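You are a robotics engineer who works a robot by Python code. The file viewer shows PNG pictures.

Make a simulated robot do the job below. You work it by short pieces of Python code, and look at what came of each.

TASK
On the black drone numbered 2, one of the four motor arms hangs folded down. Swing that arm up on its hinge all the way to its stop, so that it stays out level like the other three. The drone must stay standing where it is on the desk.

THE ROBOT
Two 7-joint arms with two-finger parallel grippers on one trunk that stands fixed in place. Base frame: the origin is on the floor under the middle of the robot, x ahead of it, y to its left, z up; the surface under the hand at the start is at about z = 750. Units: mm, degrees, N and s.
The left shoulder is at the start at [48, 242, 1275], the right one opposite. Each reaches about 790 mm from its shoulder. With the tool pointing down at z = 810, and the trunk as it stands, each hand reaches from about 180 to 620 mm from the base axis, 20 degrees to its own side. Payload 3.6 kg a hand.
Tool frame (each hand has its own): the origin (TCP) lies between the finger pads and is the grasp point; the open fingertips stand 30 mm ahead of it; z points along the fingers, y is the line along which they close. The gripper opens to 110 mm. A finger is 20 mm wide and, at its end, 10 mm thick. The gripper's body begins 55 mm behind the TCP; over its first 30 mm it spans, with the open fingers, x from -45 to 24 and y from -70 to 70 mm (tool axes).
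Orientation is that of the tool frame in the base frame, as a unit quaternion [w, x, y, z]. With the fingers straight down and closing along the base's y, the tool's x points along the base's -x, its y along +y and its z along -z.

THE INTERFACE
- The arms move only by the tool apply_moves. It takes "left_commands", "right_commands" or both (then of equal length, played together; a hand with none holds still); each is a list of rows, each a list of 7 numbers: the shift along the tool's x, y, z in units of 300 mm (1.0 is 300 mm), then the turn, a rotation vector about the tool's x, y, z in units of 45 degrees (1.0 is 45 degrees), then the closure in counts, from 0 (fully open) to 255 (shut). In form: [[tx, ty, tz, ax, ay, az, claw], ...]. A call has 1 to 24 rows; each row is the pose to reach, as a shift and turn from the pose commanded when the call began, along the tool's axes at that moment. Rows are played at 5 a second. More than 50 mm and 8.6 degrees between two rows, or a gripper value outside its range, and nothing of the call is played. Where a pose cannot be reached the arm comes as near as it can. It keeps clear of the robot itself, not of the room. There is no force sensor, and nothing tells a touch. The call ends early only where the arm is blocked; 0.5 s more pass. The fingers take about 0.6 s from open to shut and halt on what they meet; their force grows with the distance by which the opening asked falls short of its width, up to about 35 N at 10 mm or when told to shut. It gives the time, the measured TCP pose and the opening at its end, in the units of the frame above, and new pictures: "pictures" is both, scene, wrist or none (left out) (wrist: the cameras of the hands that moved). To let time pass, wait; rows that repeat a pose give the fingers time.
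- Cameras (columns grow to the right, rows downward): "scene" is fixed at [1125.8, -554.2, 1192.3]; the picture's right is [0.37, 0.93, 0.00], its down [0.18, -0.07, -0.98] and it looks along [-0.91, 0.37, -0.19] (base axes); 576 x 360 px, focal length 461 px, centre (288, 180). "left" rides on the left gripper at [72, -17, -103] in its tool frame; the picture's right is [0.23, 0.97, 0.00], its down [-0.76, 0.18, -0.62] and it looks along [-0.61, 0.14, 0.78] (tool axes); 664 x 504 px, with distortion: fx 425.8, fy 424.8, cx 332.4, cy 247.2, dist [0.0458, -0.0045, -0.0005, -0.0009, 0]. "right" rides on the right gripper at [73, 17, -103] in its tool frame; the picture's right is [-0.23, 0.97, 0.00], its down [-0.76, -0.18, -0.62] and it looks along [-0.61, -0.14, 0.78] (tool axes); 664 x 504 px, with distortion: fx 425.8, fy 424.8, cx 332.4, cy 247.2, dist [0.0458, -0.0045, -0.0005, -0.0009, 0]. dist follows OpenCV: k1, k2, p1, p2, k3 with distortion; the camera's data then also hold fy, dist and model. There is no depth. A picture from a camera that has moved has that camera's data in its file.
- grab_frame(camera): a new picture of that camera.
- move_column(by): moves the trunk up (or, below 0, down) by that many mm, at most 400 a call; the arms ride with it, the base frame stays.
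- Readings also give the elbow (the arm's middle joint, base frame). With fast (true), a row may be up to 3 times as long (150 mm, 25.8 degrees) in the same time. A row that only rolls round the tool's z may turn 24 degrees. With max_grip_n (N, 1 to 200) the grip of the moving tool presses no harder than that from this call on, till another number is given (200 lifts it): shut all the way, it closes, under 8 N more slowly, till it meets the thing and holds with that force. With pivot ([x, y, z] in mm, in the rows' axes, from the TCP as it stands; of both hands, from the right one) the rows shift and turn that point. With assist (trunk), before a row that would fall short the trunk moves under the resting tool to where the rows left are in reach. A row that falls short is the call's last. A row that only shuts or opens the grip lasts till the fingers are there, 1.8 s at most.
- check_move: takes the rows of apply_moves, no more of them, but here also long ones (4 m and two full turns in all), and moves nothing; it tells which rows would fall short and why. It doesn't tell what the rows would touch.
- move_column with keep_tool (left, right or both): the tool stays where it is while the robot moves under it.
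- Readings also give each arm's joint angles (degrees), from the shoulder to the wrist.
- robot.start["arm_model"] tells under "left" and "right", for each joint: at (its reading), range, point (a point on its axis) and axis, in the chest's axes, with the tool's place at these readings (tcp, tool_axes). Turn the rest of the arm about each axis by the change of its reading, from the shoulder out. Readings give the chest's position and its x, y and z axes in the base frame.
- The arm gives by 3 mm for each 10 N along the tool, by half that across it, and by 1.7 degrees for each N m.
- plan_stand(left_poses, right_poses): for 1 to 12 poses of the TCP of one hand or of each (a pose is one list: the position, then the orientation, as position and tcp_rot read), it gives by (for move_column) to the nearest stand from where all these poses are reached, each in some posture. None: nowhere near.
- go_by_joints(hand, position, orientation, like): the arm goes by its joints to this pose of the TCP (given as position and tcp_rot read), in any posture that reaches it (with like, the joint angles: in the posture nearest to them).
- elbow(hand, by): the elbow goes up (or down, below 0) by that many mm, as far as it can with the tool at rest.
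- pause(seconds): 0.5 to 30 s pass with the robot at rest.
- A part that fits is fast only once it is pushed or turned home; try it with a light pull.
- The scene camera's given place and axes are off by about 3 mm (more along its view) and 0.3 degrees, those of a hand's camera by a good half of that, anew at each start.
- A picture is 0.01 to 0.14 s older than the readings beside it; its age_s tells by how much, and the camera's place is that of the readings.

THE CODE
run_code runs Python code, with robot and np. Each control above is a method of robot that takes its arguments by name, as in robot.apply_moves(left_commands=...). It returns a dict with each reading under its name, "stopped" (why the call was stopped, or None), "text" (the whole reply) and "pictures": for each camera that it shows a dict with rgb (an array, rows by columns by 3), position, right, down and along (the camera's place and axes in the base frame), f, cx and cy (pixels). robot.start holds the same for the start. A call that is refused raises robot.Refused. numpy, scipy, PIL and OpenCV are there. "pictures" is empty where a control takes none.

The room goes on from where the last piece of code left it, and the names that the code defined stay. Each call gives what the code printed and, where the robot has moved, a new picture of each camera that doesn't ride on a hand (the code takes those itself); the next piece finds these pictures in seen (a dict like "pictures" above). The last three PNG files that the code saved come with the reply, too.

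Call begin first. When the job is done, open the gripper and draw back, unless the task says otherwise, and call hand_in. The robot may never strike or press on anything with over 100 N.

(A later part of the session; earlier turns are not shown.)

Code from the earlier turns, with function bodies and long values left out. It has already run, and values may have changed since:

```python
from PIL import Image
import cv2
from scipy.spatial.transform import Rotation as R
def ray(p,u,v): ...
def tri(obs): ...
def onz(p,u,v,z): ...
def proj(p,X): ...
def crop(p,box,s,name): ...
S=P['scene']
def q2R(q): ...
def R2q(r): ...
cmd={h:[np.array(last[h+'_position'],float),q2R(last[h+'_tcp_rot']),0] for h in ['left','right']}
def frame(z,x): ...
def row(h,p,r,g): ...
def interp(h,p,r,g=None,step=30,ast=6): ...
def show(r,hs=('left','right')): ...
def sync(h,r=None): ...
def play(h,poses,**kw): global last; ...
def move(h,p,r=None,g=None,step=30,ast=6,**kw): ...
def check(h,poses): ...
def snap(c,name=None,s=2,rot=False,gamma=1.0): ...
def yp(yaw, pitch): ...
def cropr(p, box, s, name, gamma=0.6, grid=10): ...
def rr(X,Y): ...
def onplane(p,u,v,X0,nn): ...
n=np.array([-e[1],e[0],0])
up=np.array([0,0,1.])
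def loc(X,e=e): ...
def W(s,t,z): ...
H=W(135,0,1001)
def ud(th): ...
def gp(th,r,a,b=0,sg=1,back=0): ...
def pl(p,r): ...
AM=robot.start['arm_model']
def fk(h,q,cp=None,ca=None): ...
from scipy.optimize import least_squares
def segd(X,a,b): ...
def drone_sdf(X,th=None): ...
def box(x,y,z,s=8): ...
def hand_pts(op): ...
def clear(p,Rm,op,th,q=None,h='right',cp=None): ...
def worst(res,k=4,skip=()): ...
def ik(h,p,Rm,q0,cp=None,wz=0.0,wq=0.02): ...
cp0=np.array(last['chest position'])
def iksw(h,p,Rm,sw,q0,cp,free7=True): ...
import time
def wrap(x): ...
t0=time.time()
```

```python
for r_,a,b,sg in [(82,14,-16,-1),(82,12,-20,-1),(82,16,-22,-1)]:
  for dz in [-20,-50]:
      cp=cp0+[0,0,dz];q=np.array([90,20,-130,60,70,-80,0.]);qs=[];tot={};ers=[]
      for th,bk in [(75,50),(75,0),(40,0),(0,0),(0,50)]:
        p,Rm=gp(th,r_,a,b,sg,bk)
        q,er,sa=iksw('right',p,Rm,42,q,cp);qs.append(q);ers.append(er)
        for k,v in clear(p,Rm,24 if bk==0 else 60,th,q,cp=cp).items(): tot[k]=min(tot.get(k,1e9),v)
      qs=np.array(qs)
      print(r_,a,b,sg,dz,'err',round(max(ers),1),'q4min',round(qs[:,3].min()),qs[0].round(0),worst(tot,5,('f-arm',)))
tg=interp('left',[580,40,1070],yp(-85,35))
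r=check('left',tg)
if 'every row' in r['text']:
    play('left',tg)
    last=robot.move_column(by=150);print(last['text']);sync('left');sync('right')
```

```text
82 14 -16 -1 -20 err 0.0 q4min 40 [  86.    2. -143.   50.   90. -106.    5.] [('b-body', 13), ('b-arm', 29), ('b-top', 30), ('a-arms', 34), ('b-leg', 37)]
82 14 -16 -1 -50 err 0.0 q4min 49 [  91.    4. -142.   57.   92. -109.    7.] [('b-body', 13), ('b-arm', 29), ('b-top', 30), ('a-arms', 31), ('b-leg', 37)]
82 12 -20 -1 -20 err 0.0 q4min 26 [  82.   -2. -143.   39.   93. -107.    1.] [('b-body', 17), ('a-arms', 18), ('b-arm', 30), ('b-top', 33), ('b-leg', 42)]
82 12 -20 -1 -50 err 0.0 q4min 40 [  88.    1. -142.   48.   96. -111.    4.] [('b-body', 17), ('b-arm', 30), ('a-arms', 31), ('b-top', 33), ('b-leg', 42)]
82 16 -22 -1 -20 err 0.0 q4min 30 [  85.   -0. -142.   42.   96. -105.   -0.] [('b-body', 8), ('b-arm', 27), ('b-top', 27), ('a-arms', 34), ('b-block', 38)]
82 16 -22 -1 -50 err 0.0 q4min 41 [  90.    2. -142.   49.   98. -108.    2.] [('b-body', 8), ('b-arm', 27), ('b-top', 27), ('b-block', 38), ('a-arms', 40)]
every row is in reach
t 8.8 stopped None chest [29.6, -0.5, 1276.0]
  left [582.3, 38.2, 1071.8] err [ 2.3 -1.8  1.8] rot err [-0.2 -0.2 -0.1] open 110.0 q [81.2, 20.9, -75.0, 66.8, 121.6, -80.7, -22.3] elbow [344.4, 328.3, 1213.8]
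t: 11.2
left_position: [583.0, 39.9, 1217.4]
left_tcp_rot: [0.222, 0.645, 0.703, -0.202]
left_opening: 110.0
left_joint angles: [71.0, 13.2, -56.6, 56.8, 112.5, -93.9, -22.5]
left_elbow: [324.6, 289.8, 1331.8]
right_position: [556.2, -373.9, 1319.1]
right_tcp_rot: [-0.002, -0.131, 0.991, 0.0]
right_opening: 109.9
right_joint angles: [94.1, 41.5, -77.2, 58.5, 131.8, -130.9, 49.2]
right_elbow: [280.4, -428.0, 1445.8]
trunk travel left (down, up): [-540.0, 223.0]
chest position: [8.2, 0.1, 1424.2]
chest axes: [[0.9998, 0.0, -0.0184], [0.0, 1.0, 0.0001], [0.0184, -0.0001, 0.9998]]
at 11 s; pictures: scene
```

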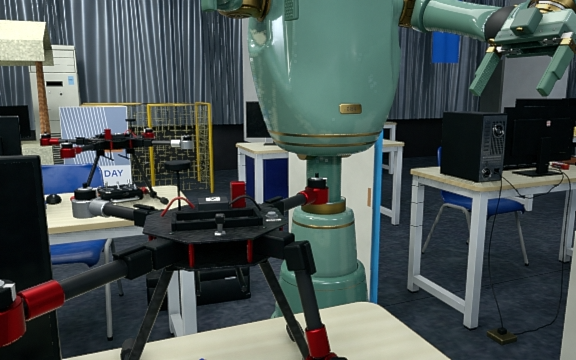

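```python
GR=(85,12,-18,-1)
def G(th,bk=0): return gp(th,GR[0],GR[1],GR[2],GR[3],bk)
def chestT(dz):
    pit=np.radians(4.6-dz*3.55/150);Rc=R.from_euler('y',pit);return np.array([29.4-dz*21/150,-0.3,1275.5+dz]),Rc
cpt,Rct=chestT(-50)
cpn=np.array(last['chest position']);Rcn=R.from_matrix(np.array(last['chest axes']).T)
def reh(p,Rm):
    D=Rcn*Rct.inv();return cpn+D.apply(p-cpt),D*Rm
for hz in [200,150,100,70,40,20,0]:
    p,Rm=G(75,75);print(hz,worst(clear(p+up*hz,Rm,56,75),4))
for bk in [75,50,25,0]:
    p,Rm=G(75,bk);print('bk',bk,worst(clear(p,Rm,56,75),4))
p,Rm=reh(*G(75,75))
q,er,sa=iksw('right',p,Rm,41,np.array([90,5,-140,60,90,-110,5.]),cpn);print(p,q.round(0),er,sa)
```

```text
200 [('f-body', 96), ('f-top', 104), ('f-block', 105), ('f-arm', 107)]
150 [('f-body', 52), ('f-block', 63), ('f-arm', 65), ('f-top', 70)]
100 [('f-body', 28), ('f-arm', 35), ('f-block', 37), ('f-top', 53)]
70 [('f-body', 26), ('f-arm', 28), ('f-block', 30), ('f-top', 55)]
40 [('f-arm', 27), ('f-body', 28), ('f-block', 37), ('f-top', 70)]
20 [('f-arm', 33), ('f-body', 40), ('f-block', 49), ('f-leg', 65)]
0 [('f-arm', 40), ('f-body', 56), ('f-leg', 60), ('f-block', 64)]
bk 75 [('f-arm', 40), ('f-body', 56), ('f-leg', 60), ('f-block', 64)]
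bk 50 [('f-arm', 23), ('f-body', 56), ('f-block', 58), ('f-leg', 58)]
bk 25 [('f-arm', 17), ('b-body', 49), ('b-arm', 53), ('b-leg', 55)]
bk 0 [('f-arm', 17), ('b-body', 28), ('b-arm', 32), ('b-leg', 39)]
[ 599.00180333 -261.37860468 1186.39759195] [  92.    1. -142.   56.   98. -116.   12.] 6.16396978791762e-13 40.99999999999995
at 11 s; pictures: none, as the robot has not moved
```

```python
p,Rm=reh(*G(75,75))
p2=p+up*40
q2,er,sa=iksw('right',p2,Rm,42,q,cpn);print(q2.round(0))
last=robot.go_by_joints(hand='right',position=[float(x) for x in p2],orientation=R2q(Rm),like=[float(x) for x in q2])
cmd['right']=[p2,Rm,0];show(last)
move('right',p,Rm,128)
snap('left','L3',rot=True,gamma=0.8,s=1.5);snap('right','R3',rot=False,gamma=0.8,s=1.5);
```

```text
[  98.    3. -140.   62.  101. -120.   12.]
t 13.8 stopped None chest [8.0, 1.3, 1429.2]
  left [581.4, 40.8, 1220.2] err [-1.6  0.9  2.8] rot err [-0.3 -0.1  0.1] open 110.0 q [69.9, 12.7, -54.9, 56.5, 111.1, -94.6, -22.7] elbow [322.0, 285.7, 1334.9]
  right [598.2, -260.5, 1226.4] err [-0.8  0.9  0. ] rot err [0.2 0.1 0. ] open 109.9 q [93.9, 5.7, -132.2, 61.1, 95.8, -124.9, 12.7] elbow [341.3, -251.8, 1427.4]
t 14.6 stopped None chest [6.4, 0.7, 1425.7]
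  right [599.2, -259.4, 1183.7] err [ 0.2  2.  -2.7] rot err [ 0.2  0.2 -0.3] open 55.2 q [85.9, 5.7, -125.9, 55.4, 88.2, -126.1, 11.9] elbow [335.2, -249.4, 1381.8]
at 15 s; pictures: scene, L3.png, R3.png
```

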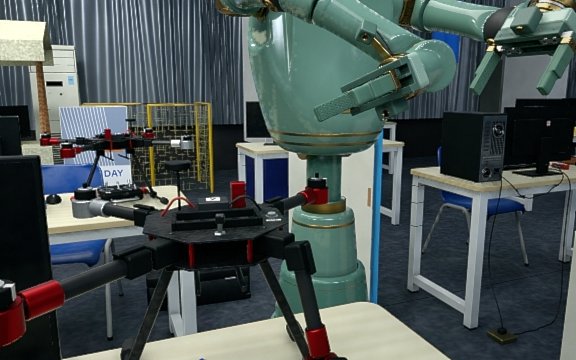

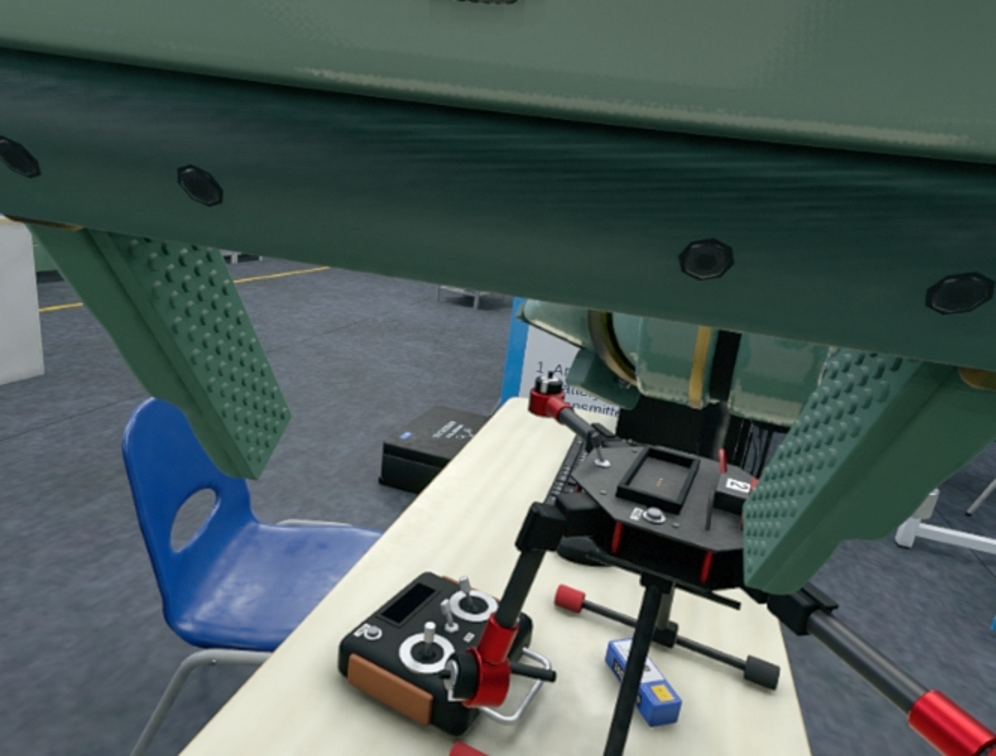

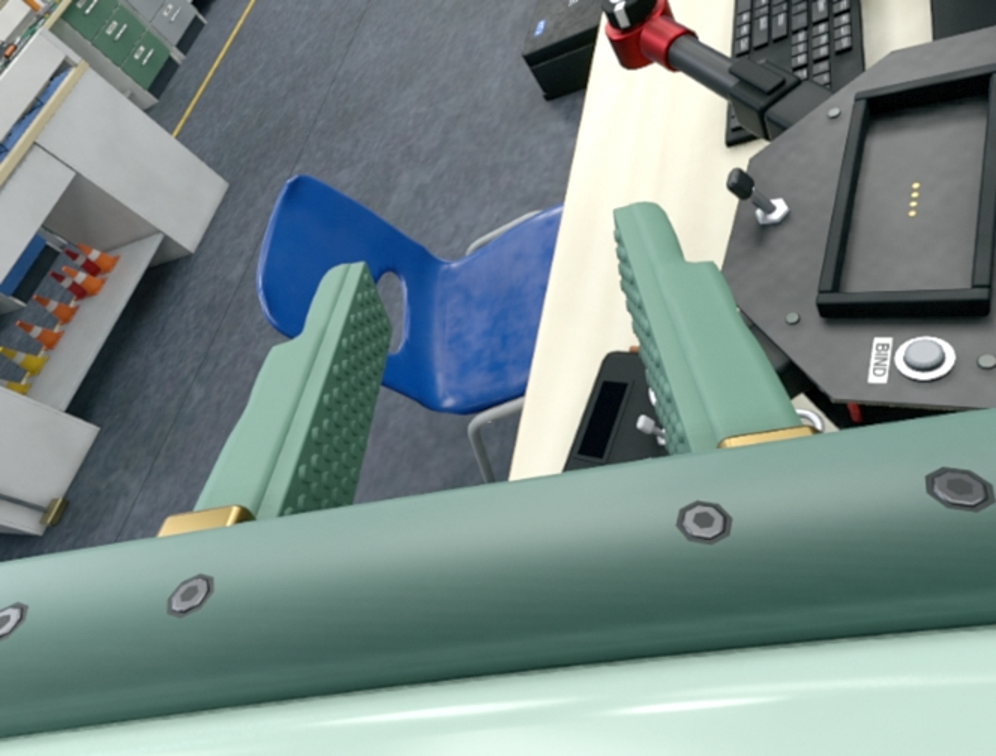

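```python
def armclear(q,cp,ca):
    _,_,pts,_=fk('right',q,cp,ca)
    X=np.vstack([np.linspace(pts[1],pts[3],12),np.linspace(pts[3],pts[5],24)])
    return worst({k:v.min()-58 for k,v in drone_sdf(X).items()},2)
for th,bk in [(75,0),(55,0),(35,0),(15,0),(0,0),(0,70)]:
    move('right',*reh(*G(th,bk)),step=12,ast=4)
    print('   ',th,bk,armclear(last['right_joint angles'],cpt,Rct.as_matrix().T))
    if last['stopped']: break
S3=snap('scene','S3',s=2.5)
```

```text
t 16.3 stopped None chest [7.3, -0.7, 1425.3]
  right [625.7, -330.4, 1167.7] err [-1.1 -1.9  0. ] rot err [ 0.3  0.2 -0.2] open 55.2 q [82.1, 10.1, -124.9, 46.4, 74.5, -111.0, -1.1] elbow [330.4, -270.1, 1361.7]
    75 0 [('arms', 15), ('body', 39)]
t 17.9 stopped None chest [7.2, -0.6, 1425.3]
  right [647.8, -312.8, 1181.6] err [ 0.3  0.  -0.3] rot err [ 0.3 -0.2 -0.2] open 55.2 q [84.2, 11.2, -122.0, 48.9, 69.3, -104.2, 12.3] elbow [332.7, -280.3, 1372.4]
    55 0 [('arms', 28), ('body', 46)]
t 19.3 stopped None chest [7.2, -0.7, 1425.3]
  right [662.8, -300.6, 1204.4] err [0.2 0.1 0.3] rot err [-0.   0.  -0.1] open 55.2 q [87.1, 14.8, -119.2, 55.9, 63.2, -100.1, 28.0] elbow [332.8, -297.7, 1387.5]
    35 0 [('arms', 40), ('body', 51)]
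t 20.9 stopped None chest [7.0, -0.9, 1425.3]
  right [670.9, -293.7, 1232.6] err [ 0.4 -0.3  1. ] rot err [0.3 0.2 0.1] open 55.2 q [89.4, 19.6, -116.3, 64.3, 55.6, -97.6, 45.0] elbow [329.3, -324.3, 1400.7]
    15 0 [('arms', 47), ('body', 53)]
t 22.2 stopped None chest [6.9, 0.2, 1427.6]
  right [669.9, -291.4, 1252.5] err [-1.2  0.3 -1.2] rot err [-0.1 -0.  -0.3] open 55.2 q [90.4, 22.8, -115.1, 69.8, 49.7, -97.4, 59.4] elbow [327.5, -337.4, 1410.5]
    0 0 [('arms', 49), ('body', 53)]
t 23.8 stopped None chest [6.2, -0.5, 1427.3]
  right [617.8, -247.8, 1273.7] err [-1.9 -0.5  3. ] rot err [-0.2  0.  -0.1] open 55.2 q [91.8, 24.7, -111.4, 85.9, 59.0, -117.4, 69.6] elbow [318.9, -346.6, 1419.0]
    0 70 [('arms', 63), ('top', 79)]
at 24 s; pictures: scene, S3.png
```

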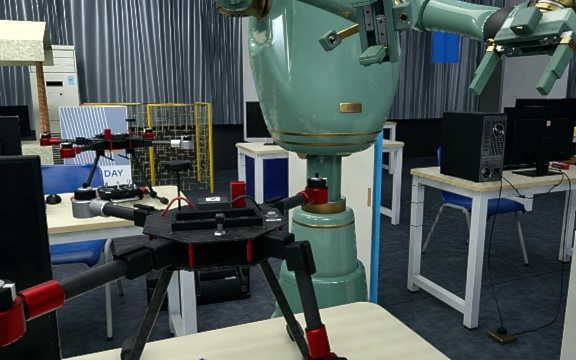

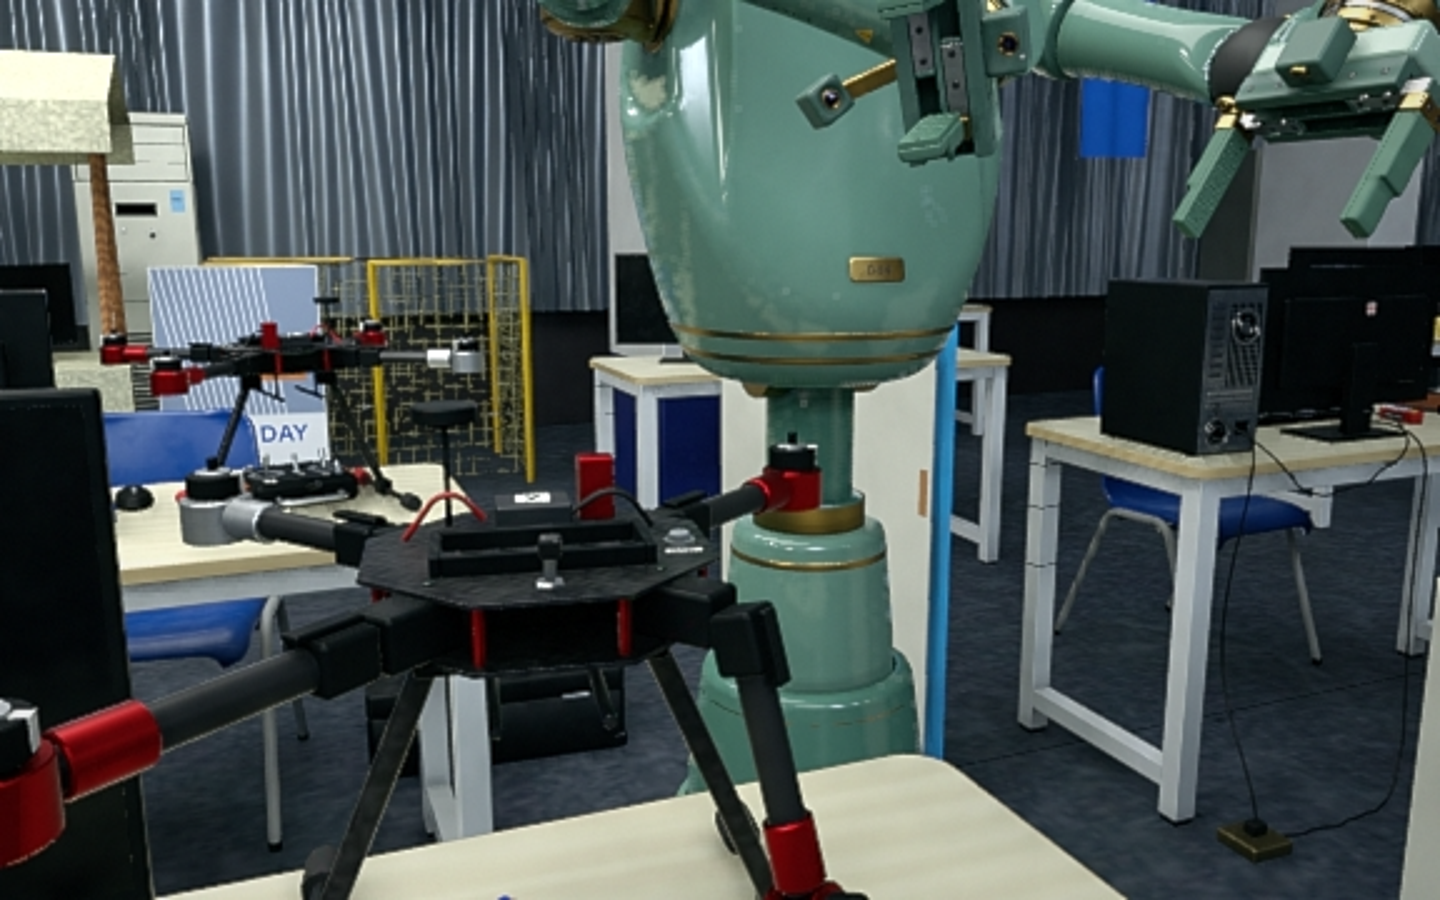

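```python
p,Rm=G(75,75)
move('right',p+up*200,Rm,step=25,ast=6)
last=robot.elbow(hand='right',by=40);show(last)
last=robot.move_column(by=-100);show(last);print(last['chest axes'])
sync('left');sync('right')
print(armclear(last['right_joint angles'],last['chest position'],last['chest axes']),worst(clear(cmd['right'][0],cmd['right'][1],56,75),3), cmd['right'][0]-p)
```

```text
t 26.9 stopped None chest [7.5, -0.0, 1426.6]
  right [606.8, -260.6, 1139.7] err [ 1.2  1.2 -0.1] rot err [-0.1  0.2  0.1] open 55.2 q [76.4, 2.4, -119.2, 41.4, 76.5, -118.9, -0.7] elbow [323.8, -227.9, 1333.2]
t 28.1 stopped None chest [6.7, -1.0, 1428.8]
  left [581.0, 40.8, 1220.1] err [-2.   0.9  2.7] rot err [-0.2 -0.1  0.1] open 110.0 q [69.9, 12.8, -54.9, 56.8, 111.2, -94.7, -22.5] elbow [319.3, 287.5, 1332.4]
  right [606.8, -260.2, 1139.5] err [ 1.2  1.6 -0.3] rot err [ 0.1 -0.   0.2] open 55.2 q [82.7, -4.3, -145.5, 40.4, 96.6, -107.3, -0.2] elbow [328.0, -203.8, 1358.0]
t 30.0 stopped None chest [18.9, 0.8, 1326.7]
  left [580.3, 40.1, 1119.6] err [ -2.7   0.2 -97.8] rot err [-0.2 -0.  -0.1] open 110.0 q [67.9, 12.9, -48.5, 62.6, 107.6, -99.7, -17.6] elbow [326.4, 290.5, 1214.9]
  right [605.2, -262.4, 1040.8] err [ -0.4  -0.6 -99. ] rot err [ 0.1  0.1 -0.1] open 55.2 q [69.2, 8.1, -92.6, 48.5, 57.1, -131.4, -1.3] elbow [325.0, -258.0, 1200.2]
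[[0.9987, 0.0, -0.0515], [0.0, 1.0, 0.0], [0.0515, 0.0, 0.9987]]
[('arms', 72), ('body', 127)] [('f-body', 27), ('f-arm', 35), ('f-block', 37)] [ -0.38785751  -0.5981616  100.97426937]
at 30 s; pictures: scene
```

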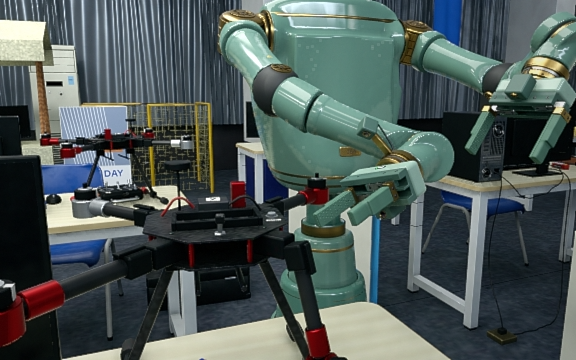

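```python
def ac(): return armclear(last['right_joint angles'],last['chest position'],last['chest axes'])
move('right',p+up*215,Rm,step=25)
last=robot.elbow(hand='right',by=100);show(last,['right'])
last=robot.move_column(by=-100);show(last);sync('left');sync('right');print(ac())
last=robot.elbow(hand='right',by=100);show(last,['right']);print(ac(),last['chest axes'])
```

```text
t 31.4 stopped None chest [19.3, 0.7, 1326.7]
  right [606.4, -260.1, 1155.0] err [0.8 1.7 0.2] rot err [-0.1 -0.1  0.2] open 55.2 q [72.6, 14.2, -77.0, 65.6, 66.0, -157.6, 3.0] elbow [332.8, -291.2, 1218.8]
t 32.9 stopped None chest [20.1, 0.4, 1325.4]
  right [605.8, -259.4, 1153.7] err [ 0.2  2.4 -1.1] rot err [-0.3 -0.1  0.1] open 55.2 q [94.8, 11.3, -118.4, 65.8, 95.4, -139.2, 11.7] elbow [349.9, -277.8, 1321.1]
t 34.7 stopped None chest [40.7, -0.7, 1226.1]
  left [581.0, 39.4, 1020.6] err [  0.7  -0.7 -99. ] rot err [0.1 0.3 0.1] open 110.0 q [70.1, 16.6, -50.8, 71.3, 108.9, -98.9, -12.4] elbow [343.4, 307.6, 1106.2]
  right [606.0, -261.0, 1055.1] err [  0.4   0.8 -99.7] rot err [-0.  -0.2  0.2] open 55.2 q [100.1, 14.1, -119.2, 74.3, 102.6, -146.3, 21.2] elbow [370.3, -290.7, 1230.2]
[('arms', 107), ('top', 127)]
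t 35.9 stopped None chest [41.4, 0.6, 1228.2]
  right [605.4, -261.5, 1053.3] err [-0.6 -0.5 -1.8] rot err [-0.1  0.1 -0.2] open 55.2 q [112.0, 3.2, -144.2, 74.0, 109.5, -120.2, 13.6] elbow [366.8, -241.9, 1283.5]
[('arms', 127), ('body', 166)] [[0.9935, 0.0, -0.1137], [0.0001, 1.0, 0.0002], [0.1137, -0.0002, 0.9935]]
at 36 s; pictures: scene
```

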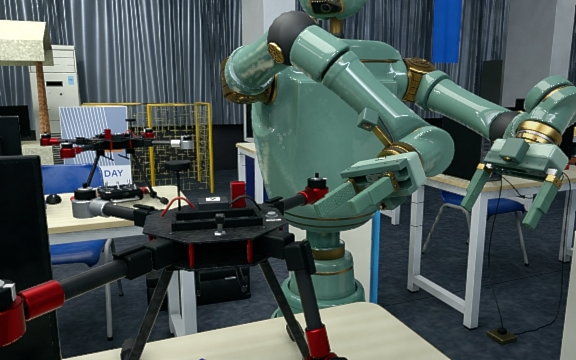

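```python
S0=robot.grab_frame(camera='scene')['pictures']['scene']
for hz in [75,35,0]:
    move('right',p+up*hz,Rm,step=12)
    c=ac();print(c)
    if c[0][1]<30 or last['stopped']: break
R4=snap('right','R4',gamma=0.7);L4=snap('left','L4',rot=True,gamma=0.7)
```

```text
t 37.2 stopped None chest [41.4, 1.7, 1225.5]
  right [604.5, -261.5, 1013.7] err [-1.1  0.3 -1.1] rot err [-0.2  0.1  0. ] open 55.2 q [104.3, 4.8, -139.6, 70.2, 104.9, -123.9, 16.0] elbow [373.5, -247.9, 1240.6]
[('arms', 98), ('body', 134)]
t 38.4 stopped None chest [41.3, 1.7, 1225.9]
  right [607.1, -262.0, 973.1] err [ 1.5 -0.2 -1.7] rot err [-0.2  0.1  0. ] open 55.2 q [95.2, 6.3, -132.8, 64.3, 97.6, -127.2, 16.3] elbow [372.2, -256.0, 1196.8]
[('arms', 68), ('body', 104)]
t 39.5 stopped None chest [41.4, 1.6, 1225.2]
  right [606.1, -262.6, 937.1] err [ 0.5 -0.8 -2.7] rot err [-0.2  0.1  0. ] open 55.2 q [87.8, 6.5, -127.5, 58.3, 89.9, -127.1, 14.5] elbow [366.2, -252.8, 1161.0]
[('arms', 41), ('body', 85)]
at 39 s; pictures: scene, R4.png, L4.png
```

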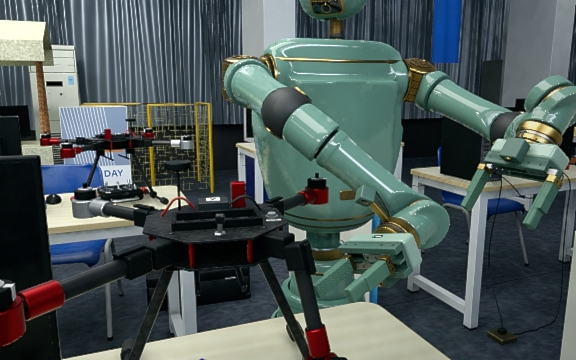

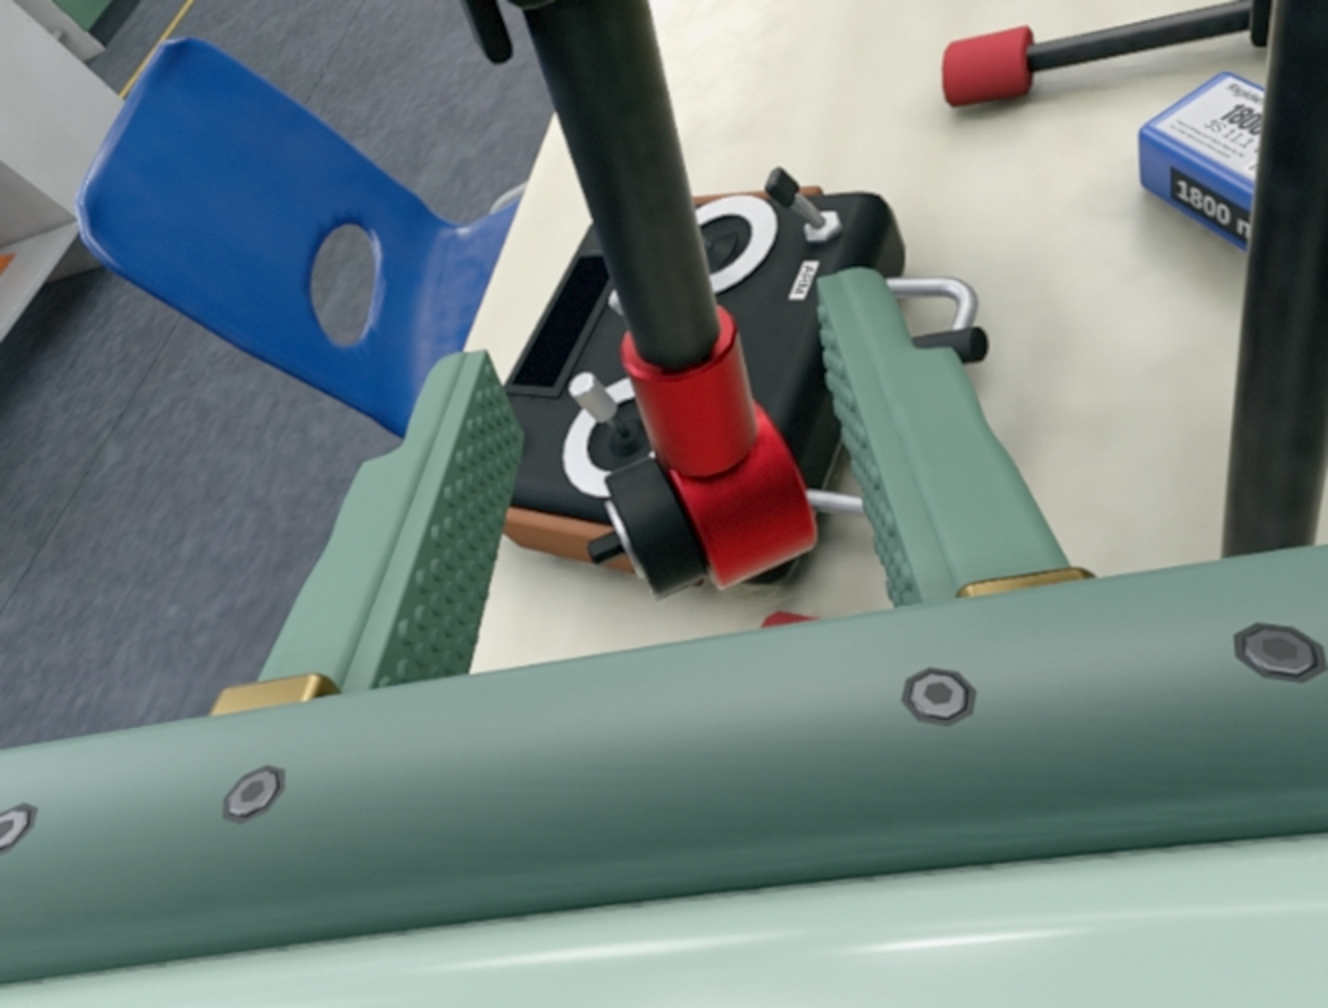

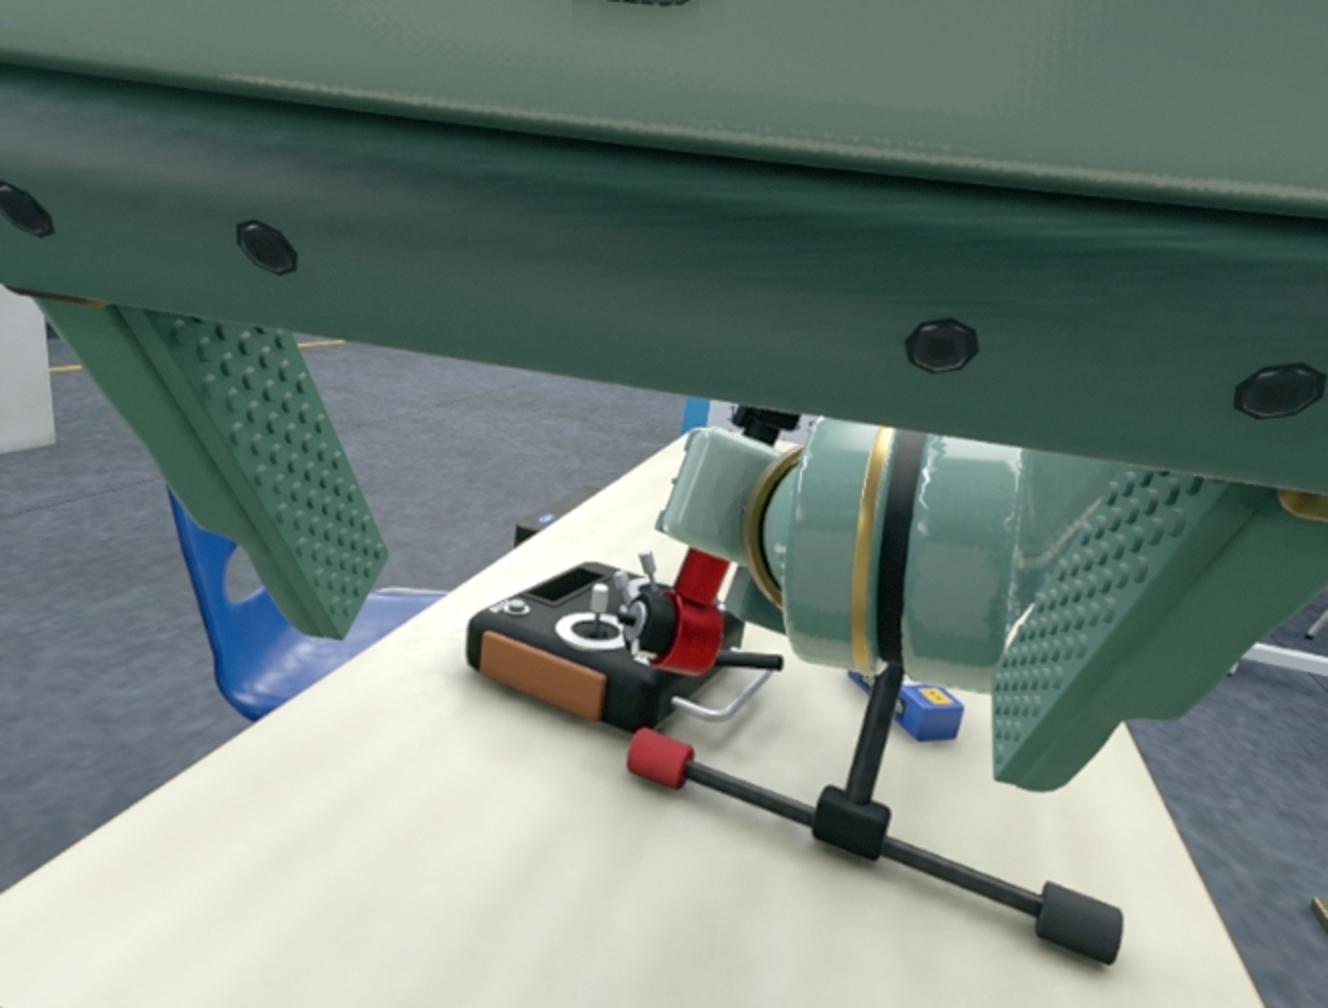

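```python
from PIL import ImageDraw
def overlay(p,th,name,s=2,gamma=0.7,box=None,Hh=None):
    Hh=H if Hh is None else Hh
    a=(255*(p['rgb']/255.)**gamma).astype(np.uint8)
    im=Image.fromarray(a);im=im.resize((int(im.width*s),int(im.height*s)),Image.BICUBIC);d=ImageDraw.Draw(im)
    u,w=ud(th)
    def line(X,c): d.line([tuple((x+.5)*s) for x in proj(p,np.array(X))],fill=c,width=1)
    line([Hh+u*r for r in np.linspace(0,166,12)],'cyan')
    for r,rad in [(27,10),(85,10),(104,13.5),(144,13.5)]:
        line([Hh+u*r+rad*(np.cos(t)*w+np.sin(t)*n) for t in np.linspace(0,2*np.pi,25)],'yellow')
    line([Hh-20*n,Hh+20*n],'magenta')
    if box: im=im.crop([int(x*s) for x in box])
    im.save(name)
overlay(R4,75,'a.png')
last=robot.elbow(hand='right',by=25);show(last,['right']);print(ac())
move('right',*G(75,35),step=10);print(ac())
R5=robot.grab_frame(camera='right')['pictures']['right'];overlay(R5,75,'b.png')
```

```text
t 40.2 stopped None chest [41.6, 1.9, 1225.5]
  right [606.1, -262.1, 936.8] err [ 0.5 -0.3 -3. ] rot err [-0.2 -0.1  0.1] open 55.2 q [92.2, 2.1, -139.8, 58.3, 97.1, -118.9, 14.0] elbow [372.0, -233.5, 1178.4]
[('arms', 49), ('body', 97)]
t 41.7 stopped None chest [41.4, 1.6, 1225.2]
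  right [619.4, -296.6, 924.8] err [-0.2  1.  -3.9] rot err [-0.1 -0.  -0.1] open 55.2 q [88.0, 7.0, -133.6, 53.9, 86.8, -116.1, 8.0] elbow [365.1, -259.0, 1158.1]
[('arms', 40), ('body', 66)]
at 42 s; pictures: scene, a.png, b.png
```

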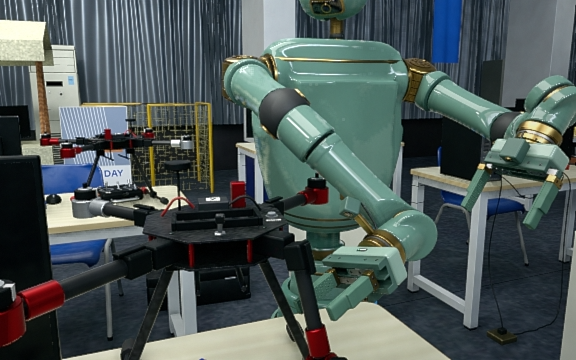

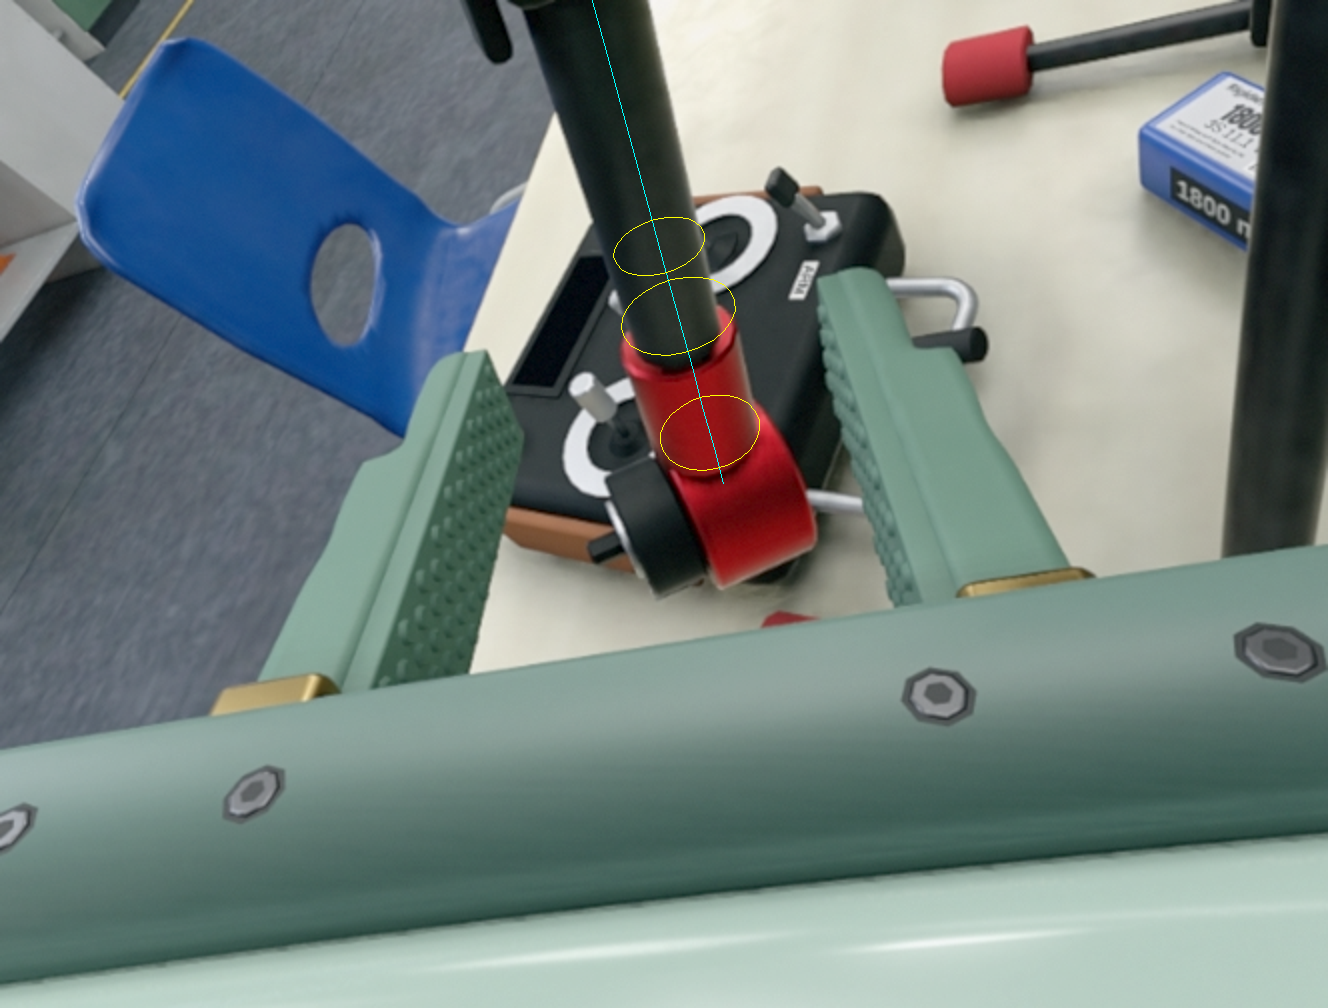

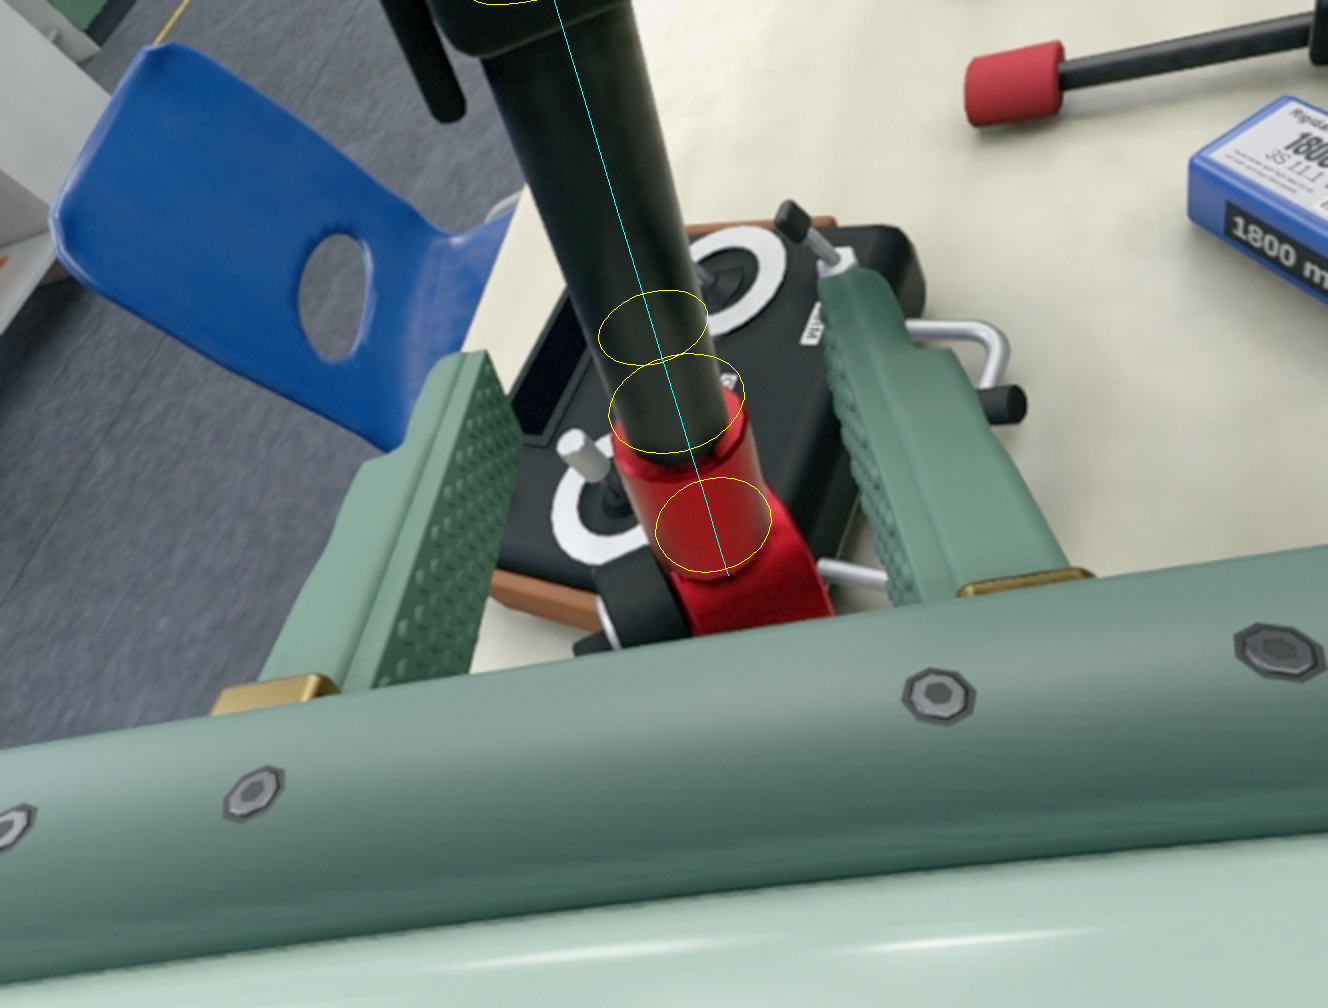

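```python
cmd['right'][0]=cmd['right'][0]+[0,0,-3]
move('right',*G(75,0),step=8);print(ac())
R6=robot.grab_frame(camera='right')['pictures']['right'];overlay(R6,75,'a.png')
S1=robot.grab_frame(camera='scene')['pictures']['scene'];overlay(S1,75,'b.png',s=5,box=(220,160,450,360))
```

```text
t 43.1 stopped None chest [41.3, 1.6, 1225.8]
  right [631.2, -327.5, 919.5] err [-0.6  1.4  0.6] rot err [-0.1 -0.  -0.1] open 55.2 q [83.6, 11.4, -125.0, 50.1, 75.5, -113.7, 1.9] elbow [362.2, -281.8, 1140.2]
[('arms', 16), ('body', 38)]
at 43 s; pictures: scene, a.png, b.png
```

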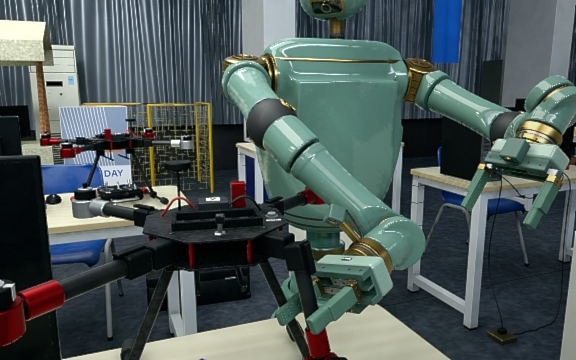

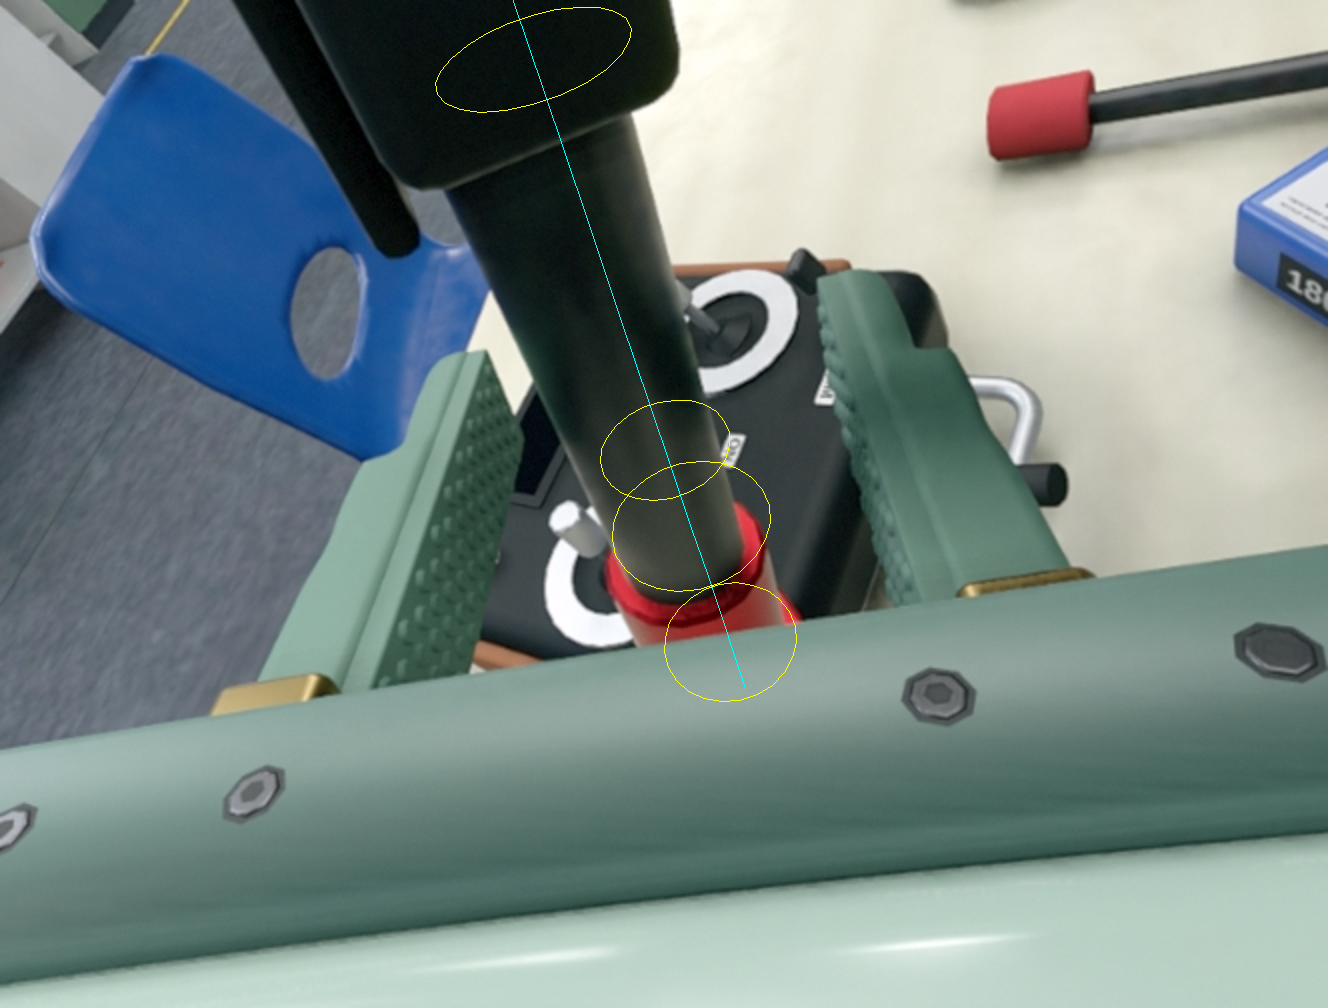

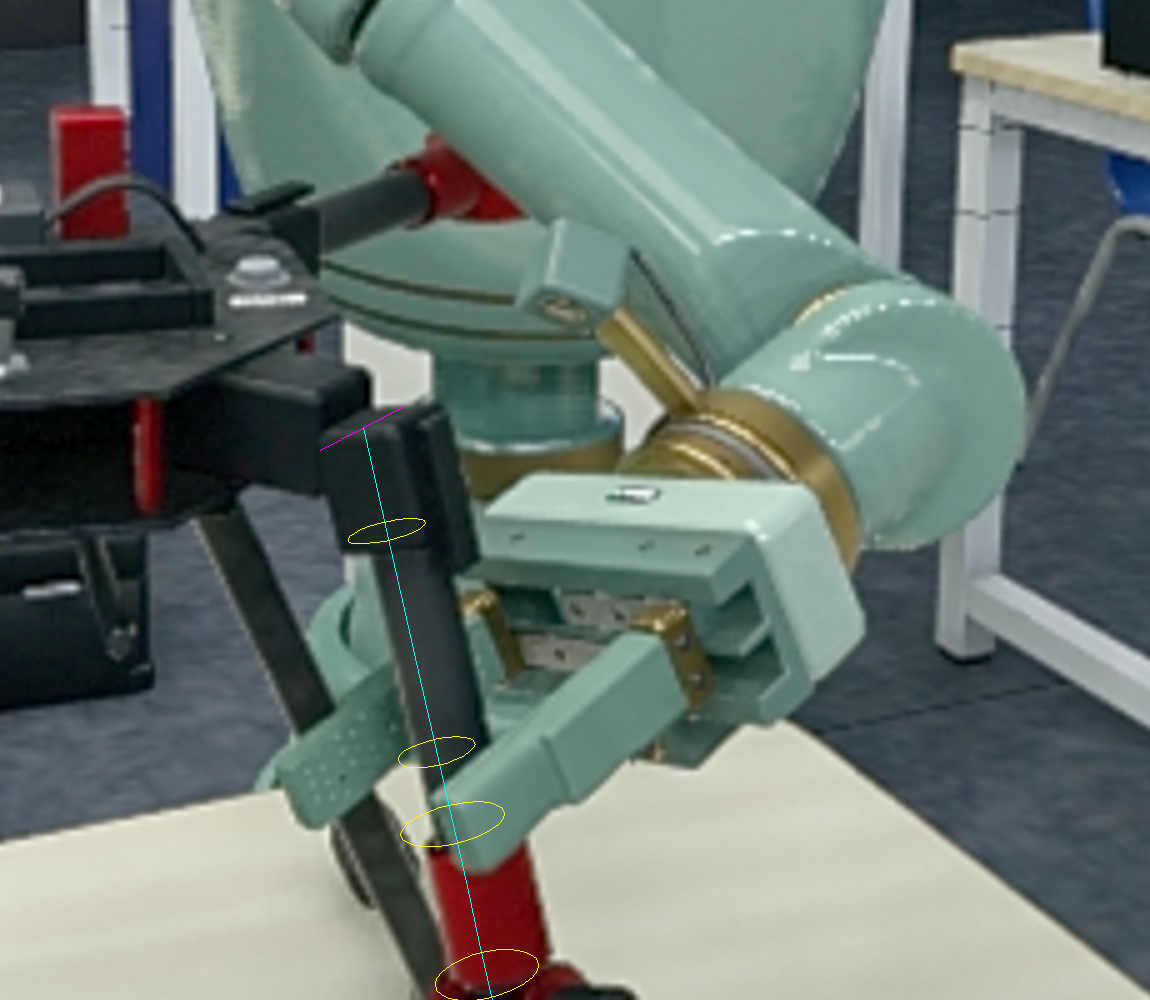

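```python
patches={'gps':(162,156,194,174),'switch':(208,212,232,238),'silver':(70,184,108,220),'FRsleeve':(14,276,68,320),'post':(184,240,200,270),'foot':(118,335,150,360)}
def shift(A,B,b,m=14):
    a=cv2.cvtColor(A['rgb'],cv2.COLOR_RGB2GRAY).astype(np.float32);bb=cv2.cvtColor(B['rgb'],cv2.COLOR_RGB2GRAY).astype(np.float32)
    bb=cv2.copyMakeBorder(bb,m,m,m,m,cv2.BORDER_REPLICATE)
    t=a[b[1]:b[3],b[0]:b[2]];s=bb[b[1]:b[3]+2*m,b[0]:b[2]+2*m]
    r=cv2.matchTemplate(s,t,cv2.TM_CCOEFF_NORMED);_,mx,_,(x,y)=cv2.minMaxLoc(r)
    def sub(l,c,h): return 0.5*(l-h)/(l-2*c+h)
    dx=sub(*r[y,x-1:x+2]) if 0<x<2*m else 0;dy=sub(*r[y-1:y+2,x]) if 0<y<2*m else 0
    return round(float(x+dx-m),1),round(float(y+dy-m),1),round(mx,2)
def drift():
    B=robot.grab_frame(camera='scene')['pictures']['scene']
    d={k:shift(S,B,b) for k,b in patches.items()};print('  drift px',d);return B,d
drift()
pm=np.array(last['right_position']);Rq=q2R(last['right_tcp_rot'])
print((proj(R6,Rq.apply([[10,27.6,30],[10,-27.6,30],[-10,27.6,30],[-10,-27.6,30],[0,0,0]])+pm)+.5)*2)
u,w=ud(75)
pg,Rg=G(75,0)
move('right',pg+w*1.0,Rg,185)
play('right',[(pg+w*1.0,Rg,255)]*3,max_grip_n=14)
B,d=drift();overlay(B,75,'b.png',s=5,box=(220,160,450,360))
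R7=snap('right','R7',gamma=0.7,s=1.5)
```

```text
drift px {'gps': (0.0, 0.0, 0.98), 'switch': (-0.0, -0.0, 1.0), 'silver': (-0.0, 0.0, 1.0), 'FRsleeve': (0.0, -0.0, 1.0), 'post': (-0.0, -0.1, 1.0), 'foot': (0.0, 0.0, 1.0)}
[[814.84685398 267.19344671]
 [496.32780128 335.46050831]
 [828.03542906 370.98162755]
 [533.64663771 428.8458538 ]
 [664.40590398 453.26540579]]
t 43.9 stopped None chest [41.2, 1.6, 1225.8]
  right [632.0, -328.1, 921.1] err [-0.6  0.2  1.9] rot err [-0.1  0.1  0. ] open 30.4 q [83.6, 11.0, -125.0, 49.5, 75.4, -113.4, 1.3] elbow [359.1, -278.8, 1137.2]
t 45.3 stopped None chest [41.5, 1.4, 1225.8]
  right [631.4, -328.1, 921.1] err [-1.2  0.2  1.9] rot err [-0.2  0.1  0.1] open 20.4 q [83.6, 11.2, -124.9, 49.7, 75.4, -113.5, 1.4] elbow [357.7, -277.7, 1138.4]
  drift px {'gps': (0.0, 0.0, 0.98), 'switch': (0.0, -0.0, 0.99), 'silver': (0.0, 0.0, 1.0), 'FRsleeve': (0.0, 0.0, 0.99), 'post': (0.0, -0.1, 0.99), 'foot': (0.1, 0.0, 1.0)}
at 45 s; pictures: scene, b.png, R7.png
```

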